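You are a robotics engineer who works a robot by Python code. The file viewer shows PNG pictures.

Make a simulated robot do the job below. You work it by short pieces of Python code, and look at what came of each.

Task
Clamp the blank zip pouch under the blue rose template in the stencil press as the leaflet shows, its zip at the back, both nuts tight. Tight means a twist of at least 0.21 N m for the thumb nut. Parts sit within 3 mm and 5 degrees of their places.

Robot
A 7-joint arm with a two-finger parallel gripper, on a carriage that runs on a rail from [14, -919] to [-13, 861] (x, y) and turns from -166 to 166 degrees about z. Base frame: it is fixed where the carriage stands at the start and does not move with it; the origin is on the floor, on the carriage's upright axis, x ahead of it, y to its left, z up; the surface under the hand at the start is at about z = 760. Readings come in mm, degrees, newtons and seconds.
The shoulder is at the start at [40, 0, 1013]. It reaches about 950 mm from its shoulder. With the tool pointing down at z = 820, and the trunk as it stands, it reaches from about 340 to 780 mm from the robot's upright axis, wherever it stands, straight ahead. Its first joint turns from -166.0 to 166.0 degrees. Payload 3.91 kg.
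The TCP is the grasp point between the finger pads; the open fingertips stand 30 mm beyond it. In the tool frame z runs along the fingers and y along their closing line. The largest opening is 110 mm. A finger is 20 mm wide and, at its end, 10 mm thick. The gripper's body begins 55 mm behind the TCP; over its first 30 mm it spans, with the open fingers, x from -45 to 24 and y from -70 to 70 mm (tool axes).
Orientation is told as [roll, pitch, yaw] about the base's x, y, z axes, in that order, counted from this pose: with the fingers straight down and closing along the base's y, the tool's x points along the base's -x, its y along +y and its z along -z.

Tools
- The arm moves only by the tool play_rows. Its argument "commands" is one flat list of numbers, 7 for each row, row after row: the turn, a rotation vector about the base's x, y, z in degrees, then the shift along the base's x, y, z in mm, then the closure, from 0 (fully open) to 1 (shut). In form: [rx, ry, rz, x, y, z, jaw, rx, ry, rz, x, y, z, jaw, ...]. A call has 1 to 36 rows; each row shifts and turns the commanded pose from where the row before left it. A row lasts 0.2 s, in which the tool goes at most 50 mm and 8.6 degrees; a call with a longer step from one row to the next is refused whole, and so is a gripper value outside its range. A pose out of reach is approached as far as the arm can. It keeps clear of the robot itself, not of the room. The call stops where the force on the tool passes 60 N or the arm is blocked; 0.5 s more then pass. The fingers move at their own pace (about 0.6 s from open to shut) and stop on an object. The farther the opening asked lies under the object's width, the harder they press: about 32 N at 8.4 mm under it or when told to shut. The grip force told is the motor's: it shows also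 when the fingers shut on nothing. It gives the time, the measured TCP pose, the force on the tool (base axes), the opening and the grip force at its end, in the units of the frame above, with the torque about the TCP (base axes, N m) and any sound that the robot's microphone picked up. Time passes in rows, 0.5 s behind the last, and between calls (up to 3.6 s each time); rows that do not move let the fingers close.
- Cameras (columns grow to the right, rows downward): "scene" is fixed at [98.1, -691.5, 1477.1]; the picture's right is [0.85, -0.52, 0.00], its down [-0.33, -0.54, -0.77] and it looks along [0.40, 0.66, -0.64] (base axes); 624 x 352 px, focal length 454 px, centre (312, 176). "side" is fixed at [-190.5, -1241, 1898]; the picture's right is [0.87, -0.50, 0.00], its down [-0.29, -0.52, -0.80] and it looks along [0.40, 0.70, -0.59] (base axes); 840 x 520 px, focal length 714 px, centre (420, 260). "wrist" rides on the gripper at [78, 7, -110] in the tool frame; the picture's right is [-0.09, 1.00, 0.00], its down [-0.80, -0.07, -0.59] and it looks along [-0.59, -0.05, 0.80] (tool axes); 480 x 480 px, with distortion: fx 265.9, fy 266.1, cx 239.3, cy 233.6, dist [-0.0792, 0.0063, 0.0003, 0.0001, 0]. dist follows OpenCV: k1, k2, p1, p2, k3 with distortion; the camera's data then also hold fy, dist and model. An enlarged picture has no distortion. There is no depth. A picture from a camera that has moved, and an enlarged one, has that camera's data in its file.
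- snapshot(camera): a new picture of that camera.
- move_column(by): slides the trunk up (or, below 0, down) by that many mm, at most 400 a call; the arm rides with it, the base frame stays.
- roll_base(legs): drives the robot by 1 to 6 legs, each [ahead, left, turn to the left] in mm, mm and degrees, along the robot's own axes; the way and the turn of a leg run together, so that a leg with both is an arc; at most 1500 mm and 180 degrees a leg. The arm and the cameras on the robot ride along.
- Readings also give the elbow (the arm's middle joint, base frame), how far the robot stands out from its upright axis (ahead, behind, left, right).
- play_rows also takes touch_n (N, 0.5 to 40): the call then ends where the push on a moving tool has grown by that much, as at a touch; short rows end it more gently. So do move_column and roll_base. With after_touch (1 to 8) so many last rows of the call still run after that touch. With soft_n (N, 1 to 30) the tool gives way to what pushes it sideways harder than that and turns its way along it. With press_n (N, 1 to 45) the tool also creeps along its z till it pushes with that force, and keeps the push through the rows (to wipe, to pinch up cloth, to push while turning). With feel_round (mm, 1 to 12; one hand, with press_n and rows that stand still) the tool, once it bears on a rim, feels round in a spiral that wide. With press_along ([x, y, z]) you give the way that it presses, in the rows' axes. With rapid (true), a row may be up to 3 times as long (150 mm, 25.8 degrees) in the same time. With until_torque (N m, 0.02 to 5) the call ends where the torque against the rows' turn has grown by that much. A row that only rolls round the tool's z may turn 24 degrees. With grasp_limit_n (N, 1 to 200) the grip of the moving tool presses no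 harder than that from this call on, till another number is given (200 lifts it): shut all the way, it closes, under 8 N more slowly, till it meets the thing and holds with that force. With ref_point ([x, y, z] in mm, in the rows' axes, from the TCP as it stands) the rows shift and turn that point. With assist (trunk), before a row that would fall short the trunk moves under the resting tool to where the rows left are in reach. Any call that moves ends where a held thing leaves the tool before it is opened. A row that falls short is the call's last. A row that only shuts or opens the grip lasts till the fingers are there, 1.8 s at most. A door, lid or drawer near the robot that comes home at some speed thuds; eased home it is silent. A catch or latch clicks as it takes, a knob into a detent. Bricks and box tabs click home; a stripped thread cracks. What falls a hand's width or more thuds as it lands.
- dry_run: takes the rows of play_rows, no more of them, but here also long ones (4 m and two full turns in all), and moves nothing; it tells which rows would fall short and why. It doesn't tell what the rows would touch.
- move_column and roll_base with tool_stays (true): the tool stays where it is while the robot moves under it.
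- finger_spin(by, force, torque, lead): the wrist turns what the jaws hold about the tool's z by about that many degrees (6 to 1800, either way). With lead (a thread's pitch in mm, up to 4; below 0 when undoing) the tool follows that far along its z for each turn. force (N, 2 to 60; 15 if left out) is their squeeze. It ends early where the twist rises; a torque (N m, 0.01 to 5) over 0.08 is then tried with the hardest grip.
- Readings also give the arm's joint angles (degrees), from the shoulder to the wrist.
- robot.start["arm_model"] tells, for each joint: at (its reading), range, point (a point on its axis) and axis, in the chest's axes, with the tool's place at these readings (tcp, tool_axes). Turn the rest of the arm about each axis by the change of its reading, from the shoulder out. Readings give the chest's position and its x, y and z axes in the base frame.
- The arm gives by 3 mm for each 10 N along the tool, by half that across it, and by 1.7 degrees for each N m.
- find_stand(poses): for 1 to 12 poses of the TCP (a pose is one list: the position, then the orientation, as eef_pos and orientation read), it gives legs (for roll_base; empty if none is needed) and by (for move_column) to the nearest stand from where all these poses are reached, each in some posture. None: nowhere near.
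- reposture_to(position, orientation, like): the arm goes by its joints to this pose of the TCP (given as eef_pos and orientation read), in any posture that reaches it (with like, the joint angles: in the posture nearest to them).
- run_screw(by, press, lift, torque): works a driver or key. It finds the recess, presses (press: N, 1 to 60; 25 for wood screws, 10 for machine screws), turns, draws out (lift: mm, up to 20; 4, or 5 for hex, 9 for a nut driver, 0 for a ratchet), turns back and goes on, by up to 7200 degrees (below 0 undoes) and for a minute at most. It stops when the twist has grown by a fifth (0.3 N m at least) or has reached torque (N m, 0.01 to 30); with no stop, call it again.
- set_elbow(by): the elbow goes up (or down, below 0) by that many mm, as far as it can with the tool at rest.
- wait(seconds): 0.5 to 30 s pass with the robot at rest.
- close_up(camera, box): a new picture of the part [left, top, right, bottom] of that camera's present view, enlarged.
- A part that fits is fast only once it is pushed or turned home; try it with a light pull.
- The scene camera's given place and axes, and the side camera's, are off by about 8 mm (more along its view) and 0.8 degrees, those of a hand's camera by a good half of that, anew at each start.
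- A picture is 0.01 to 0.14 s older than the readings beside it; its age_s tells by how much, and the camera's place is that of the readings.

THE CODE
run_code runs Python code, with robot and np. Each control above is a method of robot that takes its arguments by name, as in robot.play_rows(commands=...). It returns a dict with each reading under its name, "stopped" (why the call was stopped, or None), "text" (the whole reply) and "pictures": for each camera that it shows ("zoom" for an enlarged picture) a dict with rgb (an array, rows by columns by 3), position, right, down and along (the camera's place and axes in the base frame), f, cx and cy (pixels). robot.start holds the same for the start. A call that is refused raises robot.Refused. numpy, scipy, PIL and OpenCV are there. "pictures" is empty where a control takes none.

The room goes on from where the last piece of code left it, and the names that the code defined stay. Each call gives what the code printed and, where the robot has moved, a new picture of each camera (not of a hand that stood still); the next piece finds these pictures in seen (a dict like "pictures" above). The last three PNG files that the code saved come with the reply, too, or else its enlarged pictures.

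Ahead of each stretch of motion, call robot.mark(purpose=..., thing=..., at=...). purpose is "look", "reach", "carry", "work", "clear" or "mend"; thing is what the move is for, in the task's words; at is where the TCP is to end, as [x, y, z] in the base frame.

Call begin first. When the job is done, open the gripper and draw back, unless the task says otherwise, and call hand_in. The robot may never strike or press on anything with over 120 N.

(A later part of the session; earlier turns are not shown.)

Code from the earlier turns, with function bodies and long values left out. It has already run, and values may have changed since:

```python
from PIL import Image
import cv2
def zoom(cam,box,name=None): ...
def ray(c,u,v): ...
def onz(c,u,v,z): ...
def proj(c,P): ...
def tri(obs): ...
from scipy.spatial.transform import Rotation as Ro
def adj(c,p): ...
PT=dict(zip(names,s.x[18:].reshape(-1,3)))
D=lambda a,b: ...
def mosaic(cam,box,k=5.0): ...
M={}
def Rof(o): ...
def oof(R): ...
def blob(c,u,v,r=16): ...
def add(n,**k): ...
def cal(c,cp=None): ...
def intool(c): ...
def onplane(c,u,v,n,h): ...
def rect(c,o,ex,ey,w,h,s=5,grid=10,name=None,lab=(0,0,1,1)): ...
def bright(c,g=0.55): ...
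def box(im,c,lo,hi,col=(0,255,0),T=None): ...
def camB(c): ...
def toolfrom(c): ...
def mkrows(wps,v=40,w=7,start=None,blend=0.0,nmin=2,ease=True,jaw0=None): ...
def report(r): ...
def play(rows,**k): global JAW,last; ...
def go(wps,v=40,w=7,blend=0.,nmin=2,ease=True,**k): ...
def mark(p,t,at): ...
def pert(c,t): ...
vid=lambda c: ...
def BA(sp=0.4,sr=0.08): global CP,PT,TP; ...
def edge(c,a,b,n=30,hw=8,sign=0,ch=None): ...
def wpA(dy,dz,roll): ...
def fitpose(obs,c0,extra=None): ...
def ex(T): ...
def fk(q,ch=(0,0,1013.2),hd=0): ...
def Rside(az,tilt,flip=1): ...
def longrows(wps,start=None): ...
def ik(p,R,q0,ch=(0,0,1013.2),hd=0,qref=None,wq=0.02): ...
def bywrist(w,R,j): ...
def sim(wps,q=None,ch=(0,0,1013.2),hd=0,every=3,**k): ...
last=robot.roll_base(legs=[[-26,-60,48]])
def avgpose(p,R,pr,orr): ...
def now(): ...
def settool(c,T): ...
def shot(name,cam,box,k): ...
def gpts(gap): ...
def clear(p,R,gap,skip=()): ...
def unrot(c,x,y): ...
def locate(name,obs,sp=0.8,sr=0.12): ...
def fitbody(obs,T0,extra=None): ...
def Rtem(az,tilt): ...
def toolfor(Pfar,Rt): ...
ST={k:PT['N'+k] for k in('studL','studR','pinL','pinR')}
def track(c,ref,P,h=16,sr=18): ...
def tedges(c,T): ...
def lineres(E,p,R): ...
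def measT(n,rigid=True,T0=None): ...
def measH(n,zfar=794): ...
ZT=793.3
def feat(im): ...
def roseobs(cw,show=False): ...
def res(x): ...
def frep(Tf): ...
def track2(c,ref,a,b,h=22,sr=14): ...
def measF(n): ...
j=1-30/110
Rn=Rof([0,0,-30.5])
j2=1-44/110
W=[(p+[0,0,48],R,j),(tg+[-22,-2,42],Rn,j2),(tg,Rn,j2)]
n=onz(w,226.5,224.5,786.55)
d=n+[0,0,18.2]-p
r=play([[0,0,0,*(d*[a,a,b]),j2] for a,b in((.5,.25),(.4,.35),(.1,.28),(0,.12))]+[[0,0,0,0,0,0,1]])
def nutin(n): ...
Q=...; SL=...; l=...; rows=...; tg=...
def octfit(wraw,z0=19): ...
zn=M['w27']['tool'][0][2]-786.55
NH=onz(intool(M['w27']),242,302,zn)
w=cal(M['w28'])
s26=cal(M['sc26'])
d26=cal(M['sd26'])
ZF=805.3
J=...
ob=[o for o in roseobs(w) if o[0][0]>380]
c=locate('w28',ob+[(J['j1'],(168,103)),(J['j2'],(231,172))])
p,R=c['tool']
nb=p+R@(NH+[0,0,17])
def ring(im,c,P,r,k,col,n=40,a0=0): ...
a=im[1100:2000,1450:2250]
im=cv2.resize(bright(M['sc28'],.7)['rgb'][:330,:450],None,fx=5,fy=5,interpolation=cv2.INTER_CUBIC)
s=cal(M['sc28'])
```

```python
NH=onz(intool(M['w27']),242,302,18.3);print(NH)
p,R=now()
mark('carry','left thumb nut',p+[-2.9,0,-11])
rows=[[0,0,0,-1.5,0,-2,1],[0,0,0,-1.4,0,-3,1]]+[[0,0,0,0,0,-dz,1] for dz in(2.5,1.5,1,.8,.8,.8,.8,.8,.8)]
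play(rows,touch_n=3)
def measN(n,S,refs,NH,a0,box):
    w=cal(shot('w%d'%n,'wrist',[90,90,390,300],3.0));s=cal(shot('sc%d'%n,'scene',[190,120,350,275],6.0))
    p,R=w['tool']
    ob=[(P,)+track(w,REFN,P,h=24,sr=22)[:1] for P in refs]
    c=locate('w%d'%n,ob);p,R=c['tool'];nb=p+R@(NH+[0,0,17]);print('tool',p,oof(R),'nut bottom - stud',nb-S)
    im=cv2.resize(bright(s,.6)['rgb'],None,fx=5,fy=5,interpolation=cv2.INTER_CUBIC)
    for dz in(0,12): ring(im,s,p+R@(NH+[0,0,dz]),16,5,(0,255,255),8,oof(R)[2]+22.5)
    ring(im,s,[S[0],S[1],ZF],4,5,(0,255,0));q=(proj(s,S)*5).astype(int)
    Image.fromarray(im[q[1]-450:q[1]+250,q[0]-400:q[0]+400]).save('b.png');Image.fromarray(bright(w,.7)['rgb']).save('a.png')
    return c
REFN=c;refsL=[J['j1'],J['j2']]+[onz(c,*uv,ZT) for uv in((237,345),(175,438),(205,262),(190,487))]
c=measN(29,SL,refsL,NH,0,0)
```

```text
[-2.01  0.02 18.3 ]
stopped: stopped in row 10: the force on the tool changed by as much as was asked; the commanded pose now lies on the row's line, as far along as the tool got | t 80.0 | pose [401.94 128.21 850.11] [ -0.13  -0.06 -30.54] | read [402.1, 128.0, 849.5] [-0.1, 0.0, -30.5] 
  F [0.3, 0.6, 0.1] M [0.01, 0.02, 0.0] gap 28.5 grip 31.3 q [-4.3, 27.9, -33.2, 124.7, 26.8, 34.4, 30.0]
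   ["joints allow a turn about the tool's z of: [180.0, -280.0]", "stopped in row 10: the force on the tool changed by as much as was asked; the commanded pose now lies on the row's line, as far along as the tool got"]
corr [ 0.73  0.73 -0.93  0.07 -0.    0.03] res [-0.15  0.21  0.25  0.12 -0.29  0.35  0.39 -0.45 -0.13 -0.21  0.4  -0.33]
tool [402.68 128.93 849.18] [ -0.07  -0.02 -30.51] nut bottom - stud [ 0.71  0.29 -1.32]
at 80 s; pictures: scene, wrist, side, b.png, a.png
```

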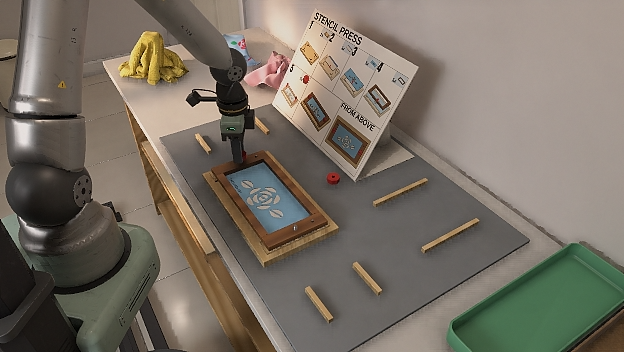

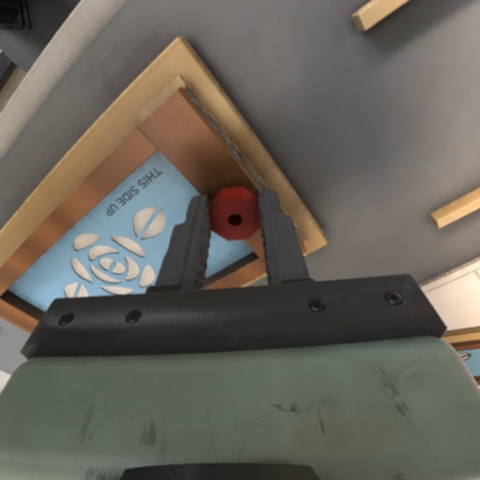

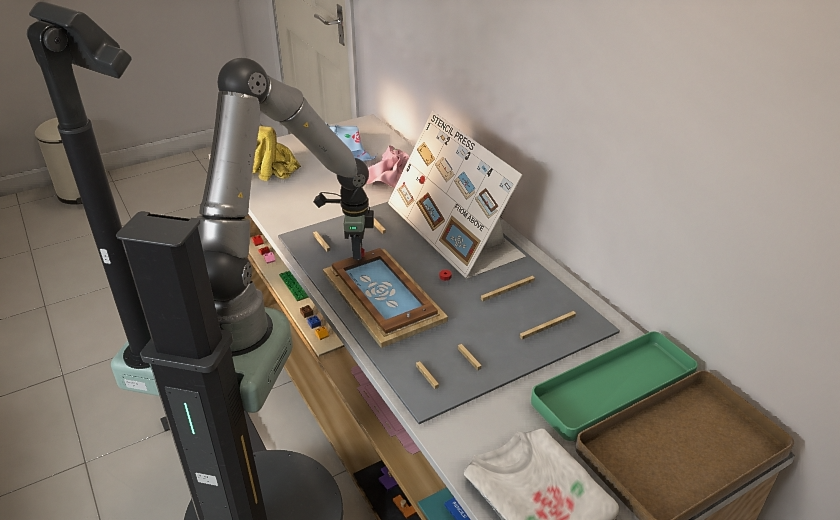

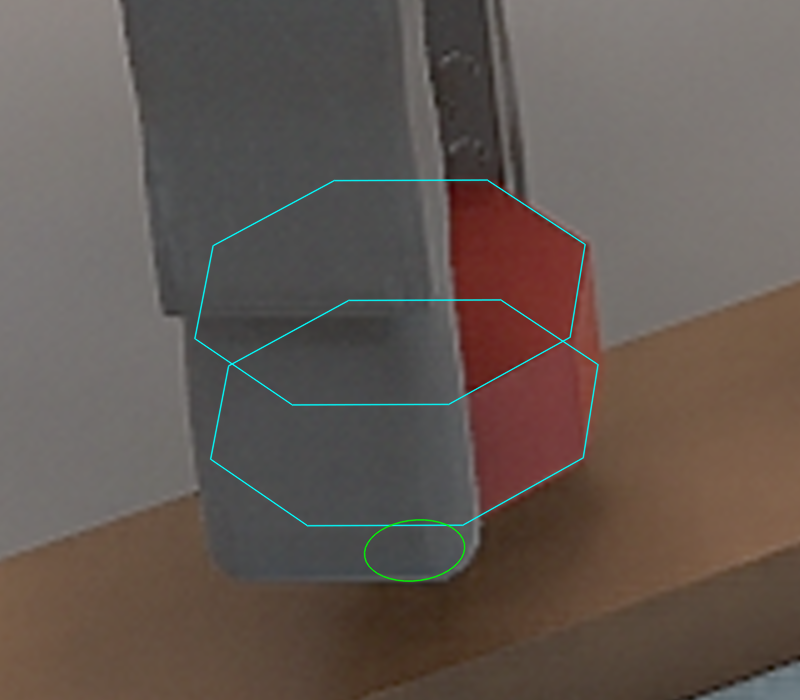

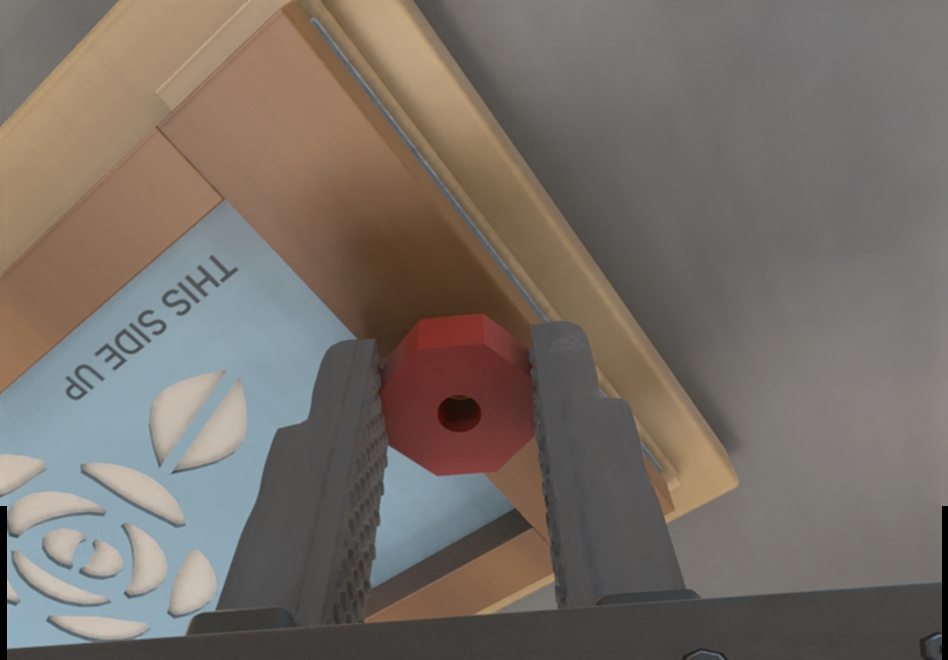

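```python
p,R=now();ref=R@(NH+[0,0,17])
mark('work','left thumb nut',p+[3.5,-.5,-.5])
rows=[[0,0,-5,-.4,0,-.4,1]]+[[0,0,-a,0,0,-a/360*1.25,1] for a in(10,15,20,20,20,20,15,10)]
play(rows,ref_point=[float(x) for x in ref],press_n=4,until_torque=0.15);print(last['text'])
zoom('scene',[215,135,275,180],'a.png');zoom('wrist',[150,130,330,290],'b.png');
```

```text
stopped: None | t 82.2 | pose [405.08 127.45 845.66] [  -0.16    0.08 -165.34] | read [406.1, 126.5, 844.9] [-0.2, 0.2, -165.3] 
  F [3.7, 0.4, 2.6] M [-0.04, 0.04, -0.02] gap 28.5 grip 31.9 q [-25.2, 42.4, -61.5, 124.4, 54.4, 46.9, 141.1]
   ["joints allow a turn about the tool's z of: [40.0, -360.0]"]
clock: 82.2
eef_pos: [406.1, 126.5, 844.9]
orientation: [-0.2, 0.2, -165.3]
ft_force: [3.7, 0.4, 2.6]
moment: [-0.04, 0.04, -0.02]
finger_gap: 28.5
finger_force: 31.9
joint angles: [-25.2, 42.4, -61.5, 124.4, 54.4, 46.9, 141.1]
elbow: [142.2, 211.3, 1281.1]
joints allow a turn about the tool's z of: [40.0, -360.0]
trunk travel left (down, up): [-457.0, 133.0]
robot x, y, heading: [1.7, -65.4, 47.8]
stands out: [910.0, 858.0, 862.0, 813.0]
chest position: [1.2, -65.5, 1012.2]
chest axes: [[0.672, 0.7405, -0.0001], [-0.7405, 0.672, 0.0002], [0.0002, 0.0, 1.0]]
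at 82 s; pictures: scene, wrist, side, a.png, b.png
```

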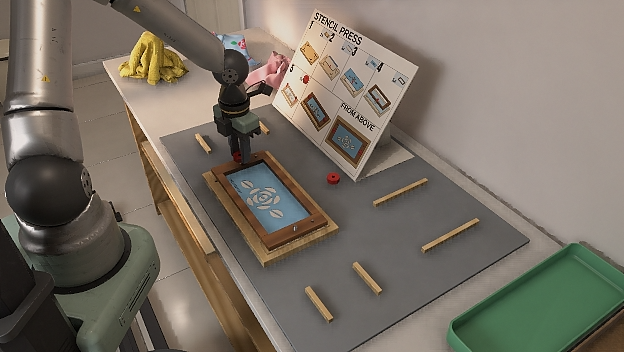

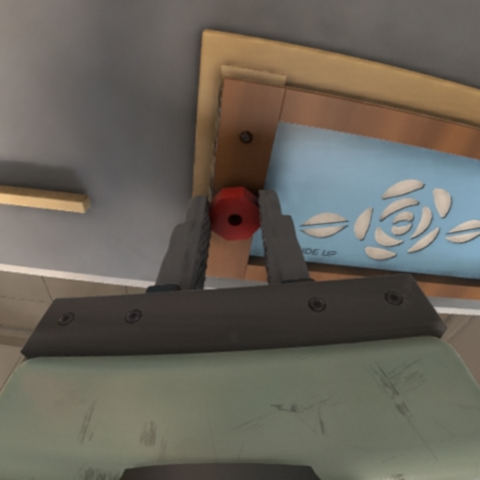

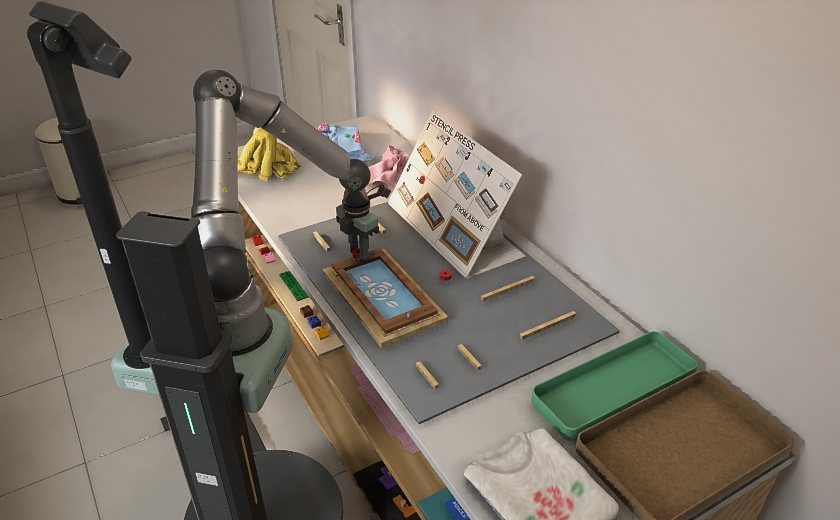

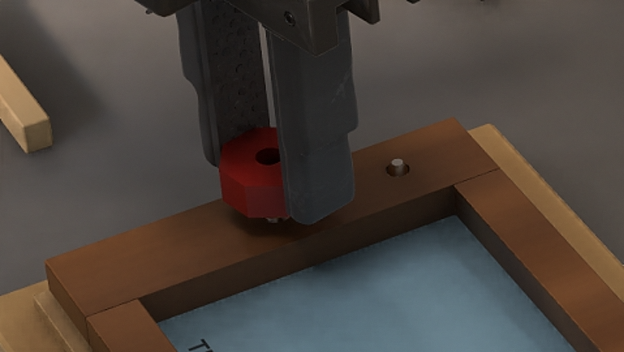

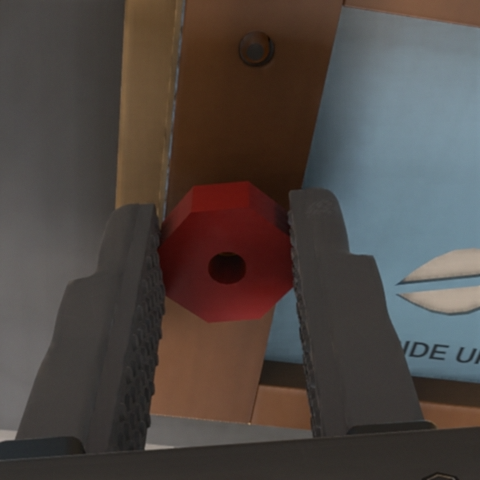

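```python
p,R=now();j3=1-40/110
mark('work','left thumb nut',[403.5,127.3,841.5])
rows=[[0,0,0,.5,0,.8,j3]]+[[0,0,a,-1.8*a/180,-.45*a/180,0.2*a/180,j3] for a in(12,24,24,24,24,24,24,16,8)]
r=play(rows)
w=shot('w30','wrist',[195,170,275,250],6.0);zn=w['tool'][0][2]-.9-(809.4+17);print(zn,octfit(w,zn))
off=octfit(w,zn)[0]
if np.hypot(*off[:2])<1.8:
    last=robot.finger_spin(by=1800,force=15,torque=0.3,lead=1.25);report(last);print(last['text'])
zoom('scene',[215,135,275,180],'a.png');zoom('wrist',[150,130,330,290],'b.png');
```

```text
stopped: None | t 84.9 | pose [404.45 127.34 846.87] [ 0.02 -0.28 14.92] | read [403.9, 127.6, 846.9] [0.0, -0.2, 14.9] 
  F [0.3, 0.9, -0.3] M [-0.02, -0.01, -0.01] gap 39.6 grip 0.1 q [8.0, 25.9, -19.0, 124.7, 15.7, 31.4, -5.8]
   ["joints allow a turn about the tool's z of: [220.0, -240.0]"]
19.571251855518085 (array([ 0.47, -0.62, 19.57]), np.int64(5755))
stopped: the twist at the wrist rose to the torque asked for | t 142.6 | pose [403.69 126.85 841.47] [ -0.47   0.55 -15.61] | read [403.0, 127.1, 841.5] [-0.5, 0.6, -15.6] 
  F [-0.4, 0.7, -0.3] M [0.02, 0.01, 0.04] gap 45.0 grip 0.0 q [8.2, 26.8, -18.8, 124.3, 15.9, 32.0, 24.5]
   ['mean force: [0.18, -0.04, -0.28]', 'fingers rolled: 1346.0', 'strokes: 10']
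clock: 142.6
eef_pos: [403.0, 127.1, 841.5]
orientation: [-0.5, 0.6, -15.6]
ft_force: [-0.4, 0.7, -0.3]
mean force: [0.18, -0.04, -0.28]
moment: [0.02, 0.01, 0.04]
finger_gap: 45.0
finger_force: 0.0
joint angles: [8.2, 26.8, -18.8, 124.3, 15.9, 32.0, 24.5]
elbow: [190.2, 85.1, 1333.8]
trunk travel left (down, up): [-457.0, 133.0]
robot x, y, heading: [1.7, -65.4, 47.8]
stands out: [910.0, 858.0, 862.0, 813.0]
chest position: [1.0, -65.5, 1012.2]
chest axes: [[0.672, 0.7406, 0.0], [-0.7406, 0.672, 0.0], [0.0, 0.0, 1.0]]
fingers rolled: 1346.0
strokes: 10
stopped: the twist at the wrist rose to the torque asked for
at 143 s; pictures: scene, wrist, side, a.png, b.png
```

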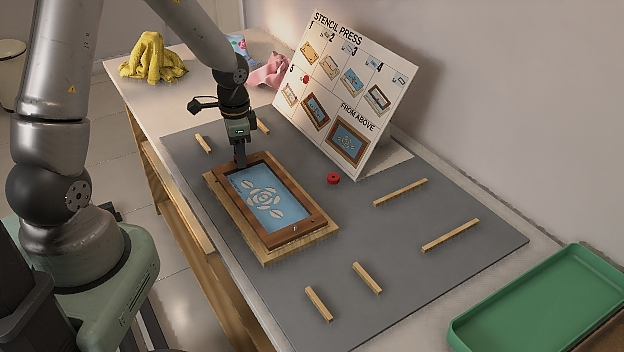

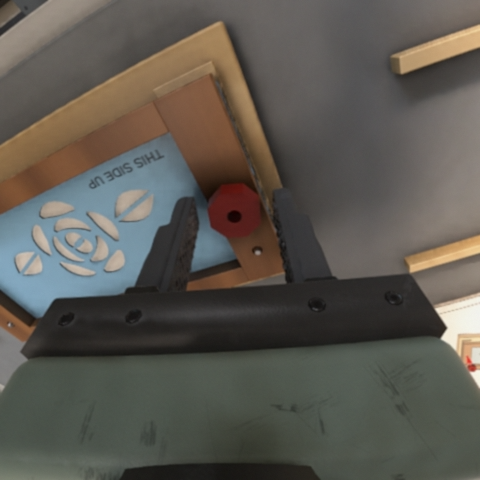

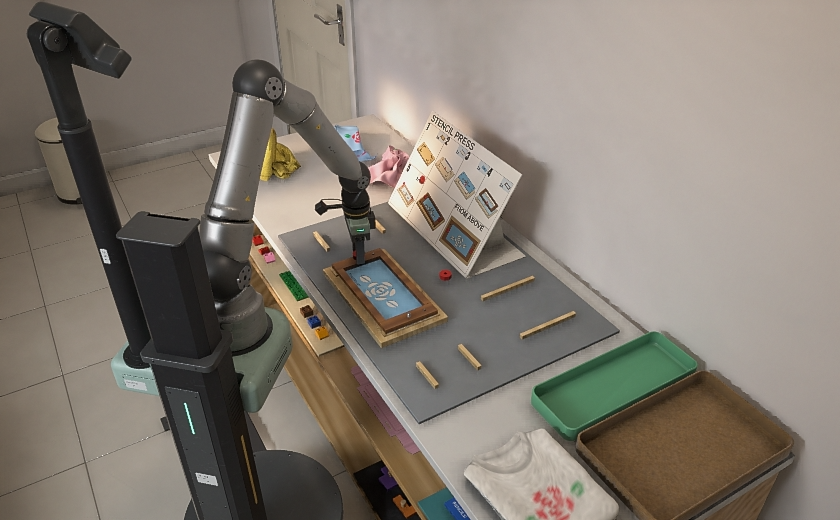

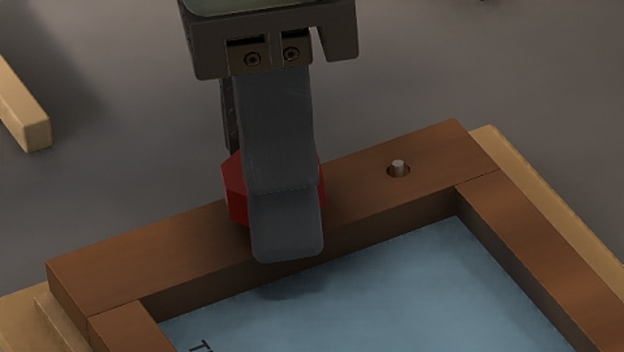

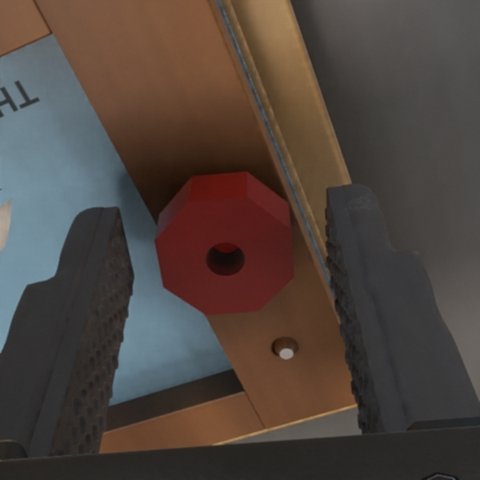

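```python
p,R=now();j2=1-45/110;JAW=j2;Rn=Rof([0,0,-19.5]);tg=PT['nutR']+[0,0,33]
mark('reach','right thumb nut',tg)
W=[(p+[0,0,38],R,j2),(tg+[-22,18,48],Rn,j2),(tg,Rn,j2)]
rows,Q=mkrows(W,v=30,w=7,blend=.8);print([q[0].round().tolist() for q in Q])
l=rows[-1].copy();rows=np.vstack([rows[:-1],np.r_[l[:6]*.65,l[6]],np.r_[l[:6]*.35,l[6]]])
play(rows)
w=shot('w31','wrist',[195,160,275,240],6.0);p,R=w['tool'];Image.fromarray(bright(w,.7)['rgb']).save('a.png')
s=cal(shot('sc31','scene',[190,120,350,275],6.0));d=cal(shot('sd31','side',[315,220,455,352],6.0))
Image.fromarray(s['rgb']).save('b.png');Image.fromarray(bright(zoom('side',[335,240,385,275]),.7)['rgb']).save('c.png')
print(proj(s,[SL[0],SL[1],822.3]),proj(cal(w),PT['nutR']))
```

```text
[[404.0, 127.0, 841.0], [404.0, 127.0, 851.0], [406.0, 125.0, 867.0], [420.0, 114.0, 878.0], [442.0, 96.0, 876.0], [465.0, 78.0, 875.0], [487.0, 59.0, 873.0], [510.0, 41.0, 871.0], [532.0, 23.0, 869.0], [553.0, 6.0, 863.0], [568.0, -6.0, 845.0], [575.0, -12.0, 828.0], [579.0, -15.0, 820.0]]
stopped: None | t 145.4 | pose [580.55 -14.49 819.36] [ -0.42   0.12 -19.78] | read [580.4, -14.8, 818.7] [-0.4, 0.1, -19.8] 
  F [0.7, 0.3, -0.3] M [0.02, 0.01, 0.04] gap 45.0 grip 0.2 q [31.7, 44.1, -19.4, 95.5, 19.0, 43.9, 7.6]
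   ["joints allow a turn about the tool's z of: [190.0, -240.0]"]
[298.61 219.76] [233.55 259.11]
at 145 s; pictures: scene, wrist, side, a.png, b.png, c.png
```

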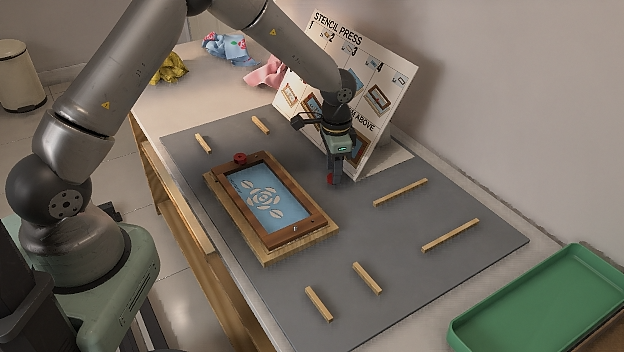

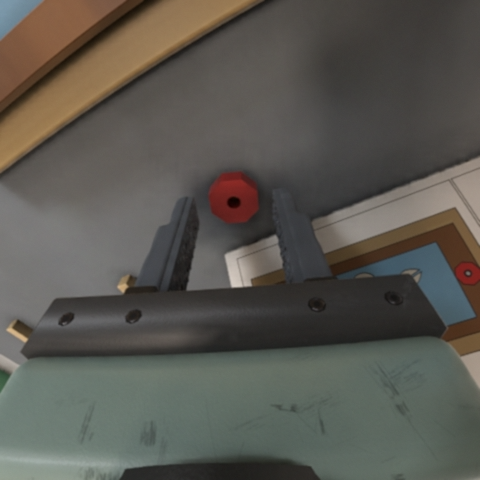

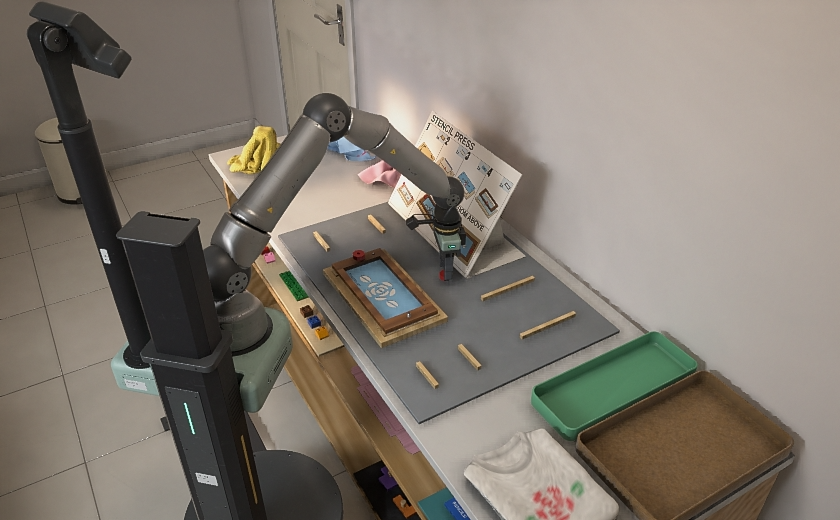

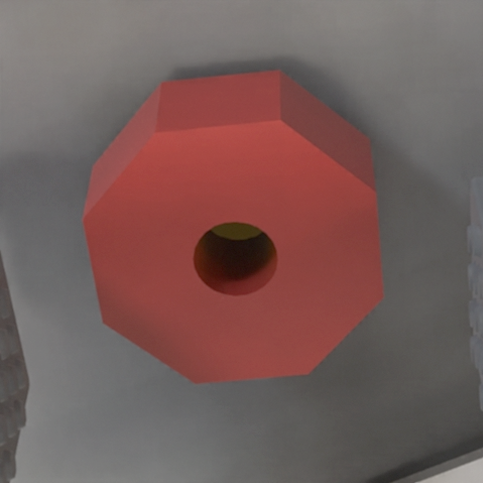

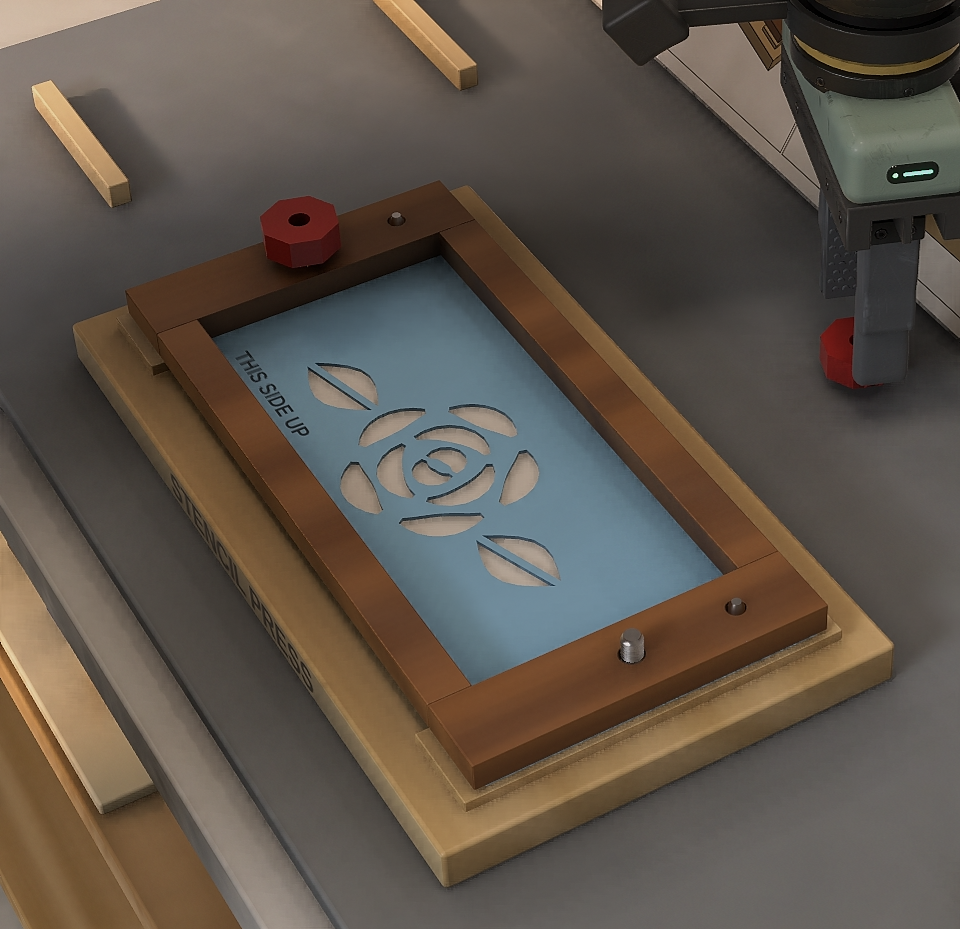

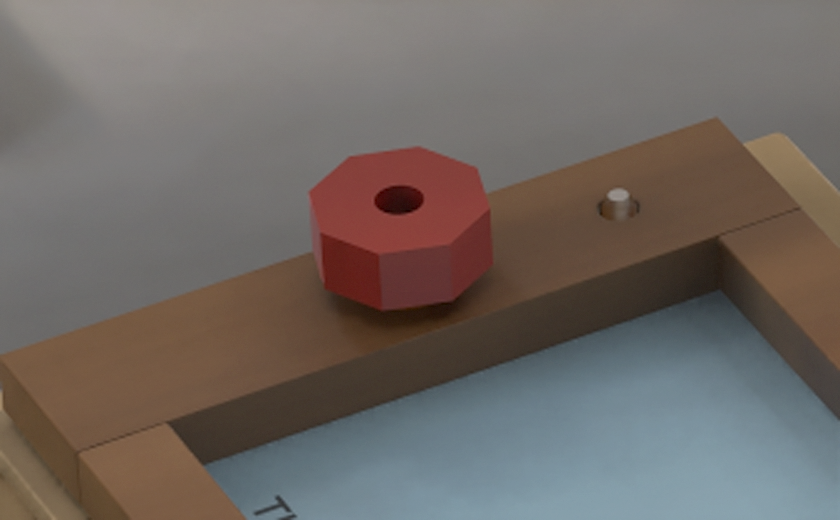

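```python
SR=onz(s,631.5,634.5,815.2);a,_=track(s,s26,ST['studR'],h=25,sr=8);print(SR,onz(s,*a,815.2),ST['studR']);SR=(SR+onz(s,*a,815.2))/2
p,R=now();rv=np.degrees(Ro.from_matrix(Rn@R.T).as_rotvec())*.8;dd=np.array([-.6,-.1,805.3-p[2]])
mark('reach','right thumb nut',p+dd)
r=play([[*(rv*a),*(dd*[a,a,b]),j2] for a,b in((.5,.25),(.4,.35),(.1,.28),(0,.12))]+[[0,0,0,0,0,0,1]],grasp_limit_n=200)
w=shot('w32','wrist',[195,170,275,250],6.0);p,R=w['tool'];zn=p[2]-787.5;NH,ar=octfit(w,zn);print(NH,ar)
if 26<r['finger_gap']<30.5 and 4500<ar<6500:
    tg=SR+[0,0,10.5]-Rn@(NH+[0,0,17])+[-.6,-.6,.8]
    mark('carry','right thumb nut',tg)
    rows,Q=mkrows([(p+[-10,-5,70],Rn,1),(tg+[6,4,16],Rn,1),(tg,Rn,1)],v=28,blend=1.2)
    l=rows[-1].copy();rows=np.vstack([rows[:-1],np.r_[l[:6]*.65,l[6]],np.r_[l[:6]*.35,l[6]]]);play(rows);print(tg)
    shot('w33','wrist',[90,90,390,300],3.0);Image.fromarray(bright(M['w33'],.7)['rgb']).save('a.png')
    shot('sc33','scene',[190,120,350,275],6.0);shot('sd33','side',[315,220,455,352],6.0)
    Image.fromarray(M['sc33']['rgb']).save('b.png')
```

```text
[ 407.44 -132.86  815.2 ] [ 407.63 -132.62  815.2 ] [ 407.61 -132.1   815.26]
stopped: None | t 146.9 | pose [577.83 -15.57 805.7 ] [ -0.02  -0.05 -19.12] | read [578.1, -15.8, 805.4] [0.0, 0.0, -19.1] 
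  F [0.8, -0.9, -1.0] M [0.01, 0.01, -0.06] gap 28.5 grip 31.9 q [32.5, 45.0, -18.4, 96.3, 19.7, 41.8, 6.3]
   ["joints allow a turn about the tool's z of: [200.0, -240.0]"]
[ 0.29 -0.21 18.2 ] 4735
stopped: None | t 149.8 | pose [ 409.42 -133.81  861.16] [  0.11  -0.12 -19.64] | read [408.7, -133.7, 861.3] [0.1, -0.1, -19.7] 
  F [0.0, -0.7, -0.4] M [-0.02, -0.01, 0.04] gap 28.5 grip 31.3 q [42.3, 22.8, -23.0, 127.3, 16.5, 32.6, -10.2]
   ["joints allow a turn about the tool's z of: [230.0, -240.0]"]
[ 407.27 -133.23  861.7 ]
at 150 s; pictures: scene, wrist, side, a.png, b.png
```

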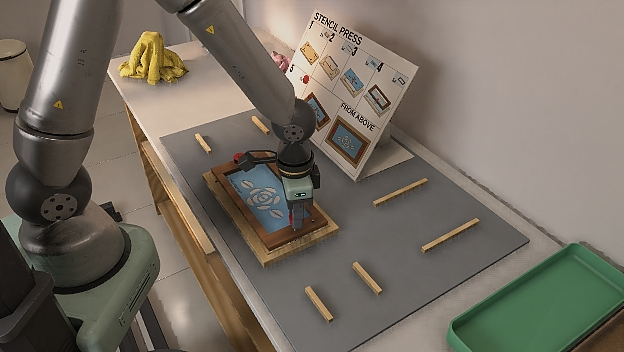

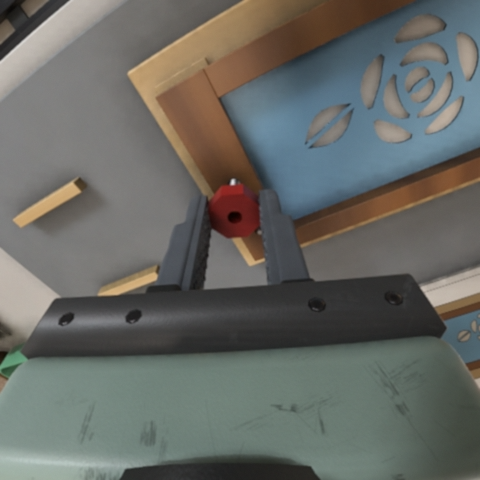

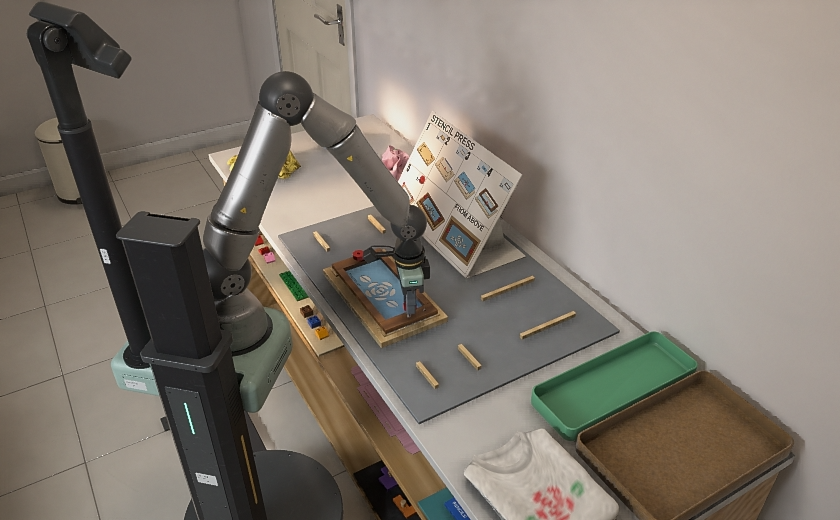

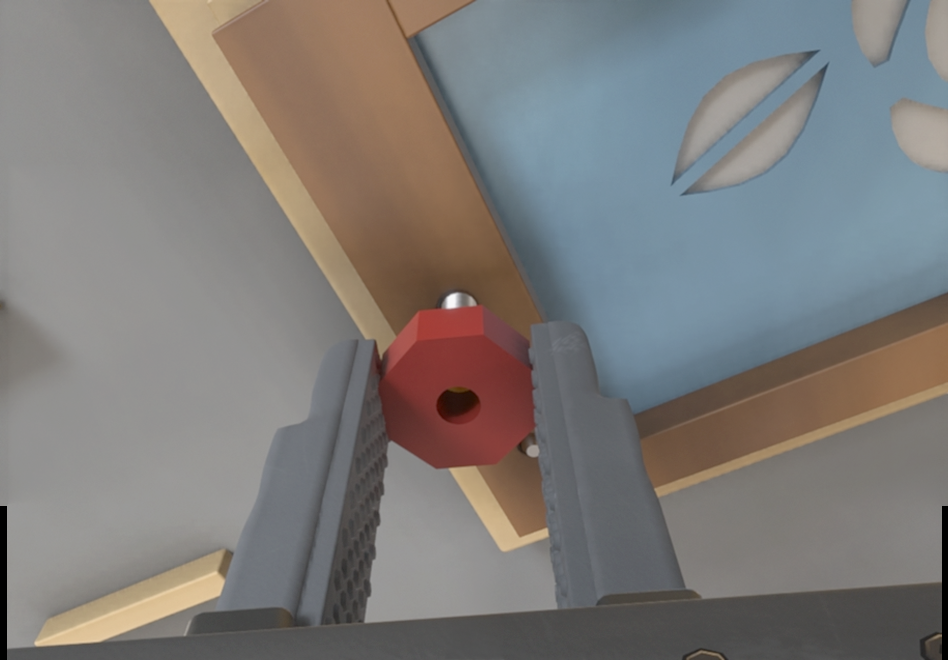

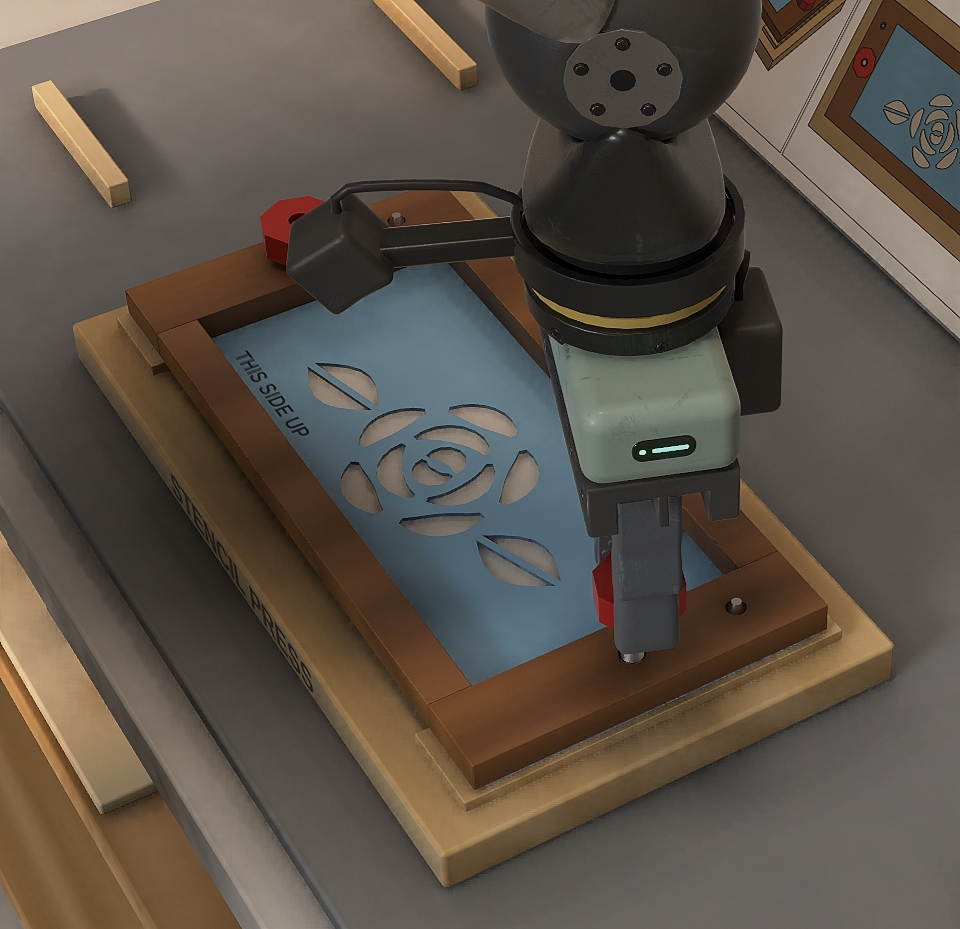

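```python
s31=cal(M['sc31'])
refsR=[onz(s31,474,767,ZF),onz(s31,471,686,ZF),onz(s31,736,600,808.6),onz(s31,477,541,ZT),onz(s31,485,535,ZT),onz(s31,555,586,ZT),onz(s31,828,605,ZF)]
c=locate('w33',list(zip(refsR,[(213,36),(410,39),(533,451),(821,50),(829,62),(671,185),(520,537)])));p,R=c['tool']
NH=onz(intool(M['w33']),458.5,405,18.2);print(NH,'offset',p+R@(NH+[0,0,17])-SR)
im=cv2.resize(bright(M['w33'],.7)['rgb'],None,fx=4,fy=4,interpolation=cv2.INTER_CUBIC);a0=oof(R)[2]+22.5
ring(im,c,[SR[0],SR[1],ZF],4,4,(0,255,0));ring(im,c,p+R@NH,4.2,4,(0,255,255));ring(im,c,p+R@NH,16,4,(0,255,255),8,a0)
a=im[1100:1900,1450:2250];s=cal(M['sc33'])
im=cv2.resize(bright(s,.7)['rgb'],None,fx=5,fy=5,interpolation=cv2.INTER_CUBIC)
for dz in(0,12): ring(im,s,p+R@(NH+[0,0,dz]),16,5,(0,255,255),8,a0)
ring(im,s,[SR[0],SR[1],ZF],4,5,(0,255,0));q=(proj(s,SR)*5).astype(int)
Image.fromarray(np.hstack([a,im[q[1]-550:q[1]+250,q[0]-400:q[0]+400]])).save('a.png')
```

```text
corr [-0.1   0.13 -0.46  0.05 -0.01 -0.04] res [-0.12 -0.15 -2.86 -1.97  2.64 -0.68 -1.31  0.05  0.75  4.29  1.3  -0.99  0.72 -0.92]
[-0.12  0.15 18.2 ] offset [ 2.05 -0.77 10.3 ]
at 150 s; pictures: a.png
```

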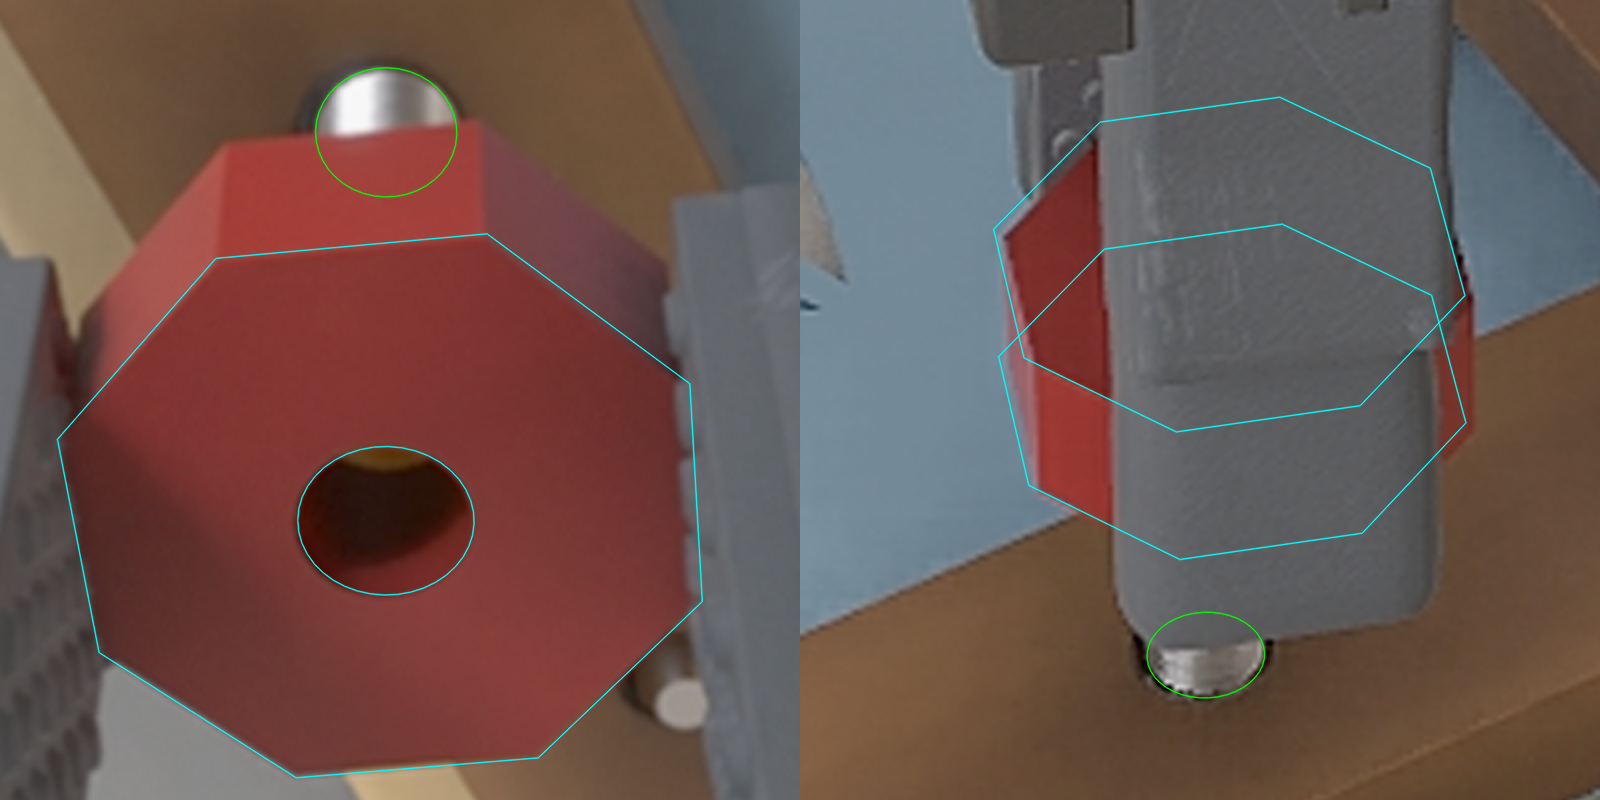

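```python
NH=onz(intool(M['w33']),458.5,405,19.1);REFN=c
refsR=[onz(c,*uv,z) for uv,z in(((676,189),ZT),((740,150),ZT),((520,537),ZF),((502,550),786.5),((705,110),ZT))]
p,R=now()
mark('carry','right thumb nut',p+[-1.9,.6,-11])
rows=[[0,0,0,-1,.3,-2,1],[0,0,0,-.9,.3,-3,1]]+[[0,0,0,0,0,-dz,1] for dz in(2.3,1.3,1,.8,.8,.8,.8,.8,.8,.8)]
play(rows,touch_n=3)
c=measN(34,SR,refsR,NH,0,0)
```

```text
stopped: stopped in row 12: the force on the tool changed by as much as was asked; the commanded pose now lies on the row's line, as far along as the tool got | t 152.7 | pose [ 406.63 -133.6   847.74] [  0.12  -0.1  -19.74] | read [406.0, -133.5, 847.2] [0.1, -0.1, -19.8] 
  F [-0.4, -0.9, -2.7] M [-0.02, -0.04, -0.04] gap 28.5 grip 32.1 q [43.1, 24.2, -21.9, 128.2, 17.8, 30.3, -11.4]
   ["joints allow a turn about the tool's z of: [230.0, -240.0]", "stopped in row 12: the force on the tool changed by as much as was asked; the commanded pose now lies on the row's line, as far along as the tool got"]
corr [-0.05  1.37 -0.09 -0.   -0.02  0.19] res [-0.78 -0.15  0.01 -0.13  0.91  1.19  0.98 -0.67 -0.22 -0.36]
tool [ 406.58 -132.23  847.65] [  0.12  -0.12 -19.55] nut bottom - stud [-0.17  0.4  -3.64]
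at 153 s; pictures: scene, wrist, side, b.png, a.png
```

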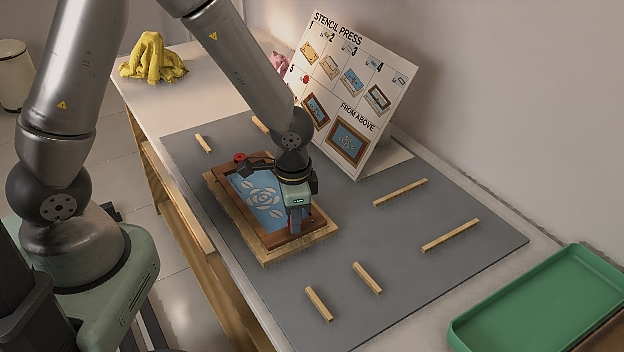

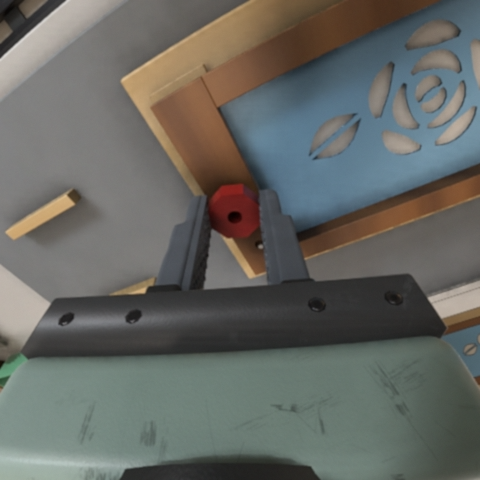

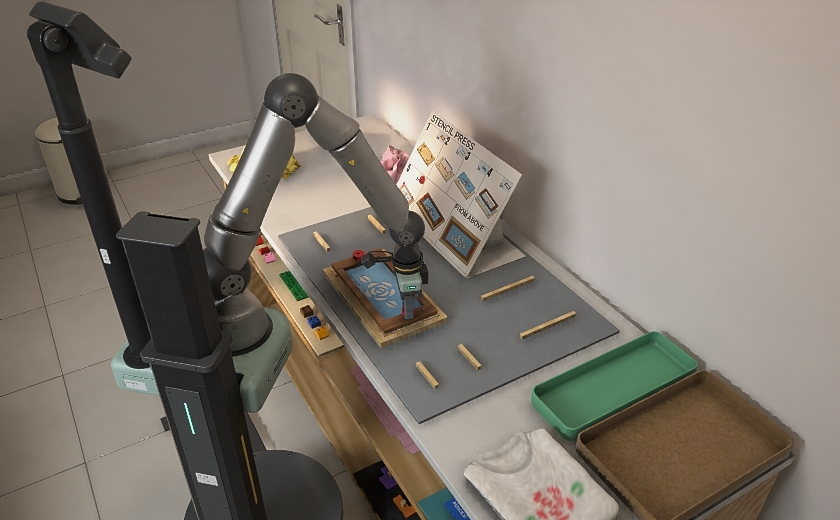

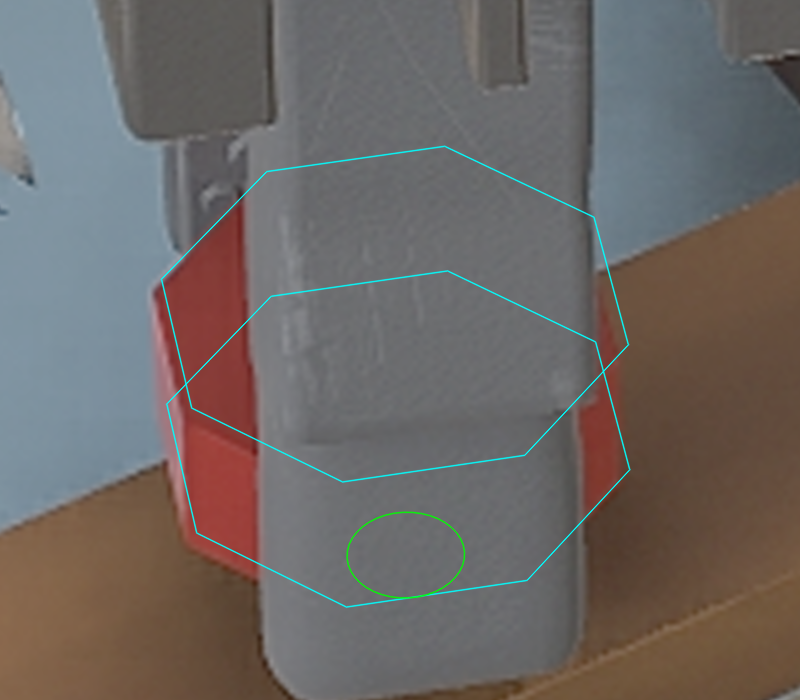

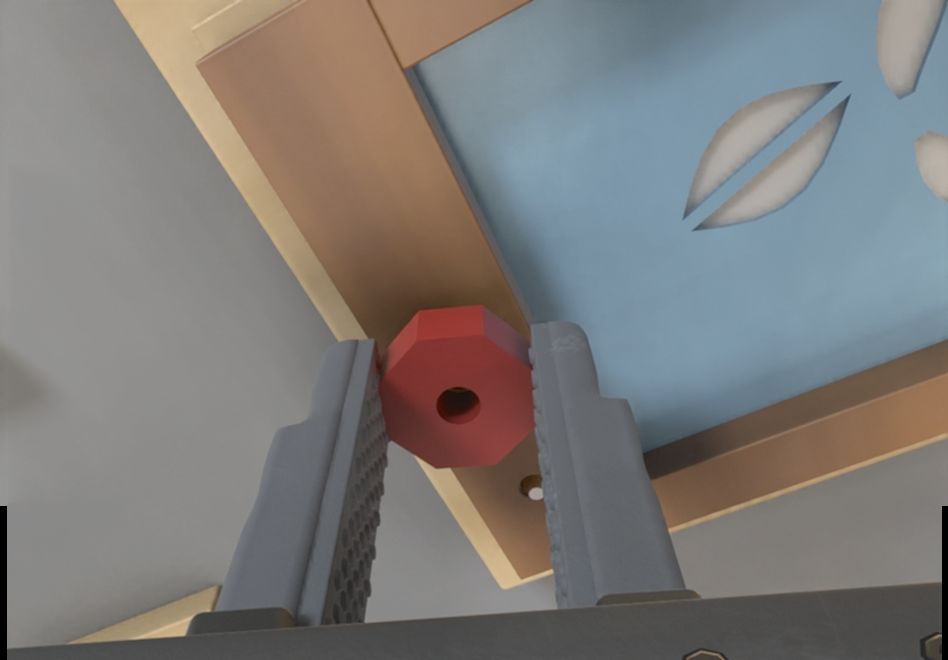

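```python
p,R=now();mark('work','right thumb nut',p+[0,0,-5.5])
last=robot.finger_spin(by=1800,force=15,torque=0.3,lead=1.25);report(last);print(last['text'])
zoom('scene',[265,200,335,255],'a.png');zoom('wrist',[150,130,330,290],'b.png');
```

```text
stopped: the twist at the wrist rose to the torque asked for | t 218.1 | pose [ 405.18 -133.33  842.08] [ -0.56   0.19 175.01] | read [405.5, -133.4, 842.3] [-0.6, 0.2, 175.0] 
  F [-0.6, -0.1, -0.4] M [-0.01, 0.02, -0.02] gap 45.4 grip 0.0 q [14.5, 37.7, -57.6, 128.3, 51.8, 41.9, 123.6]
   ['mean force: [-0.58, -0.07, 0.11]', 'fingers rolled: 1631.0', 'strokes: 11']
clock: 218.1
eef_pos: [405.5, -133.4, 842.3]
orientation: [-0.6, 0.2, 175.0]
ft_force: [-0.6, -0.1, -0.4]
mean force: [-0.58, -0.07, 0.11]
moment: [-0.01, 0.02, -0.02]
finger_gap: 45.4
finger_force: 0.0
joint angles: [14.5, 37.7, -57.6, 128.3, 51.8, 41.9, 123.6]
elbow: [251.8, 74.9, 1301.5]
trunk travel left (down, up): [-457.0, 133.0]
robot x, y, heading: [1.7, -65.4, 47.8]
stands out: [910.0, 858.0, 862.0, 813.0]
chest position: [1.0, -65.5, 1012.2]
chest axes: [[0.672, 0.7406, 0.0], [-0.7406, 0.672, 0.0], [0.0, 0.0, 1.0]]
fingers rolled: 1631.0
strokes: 11
stopped: the twist at the wrist rose to the torque asked for
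at 218 s; pictures: scene, wrist, side, a.png, b.png
```

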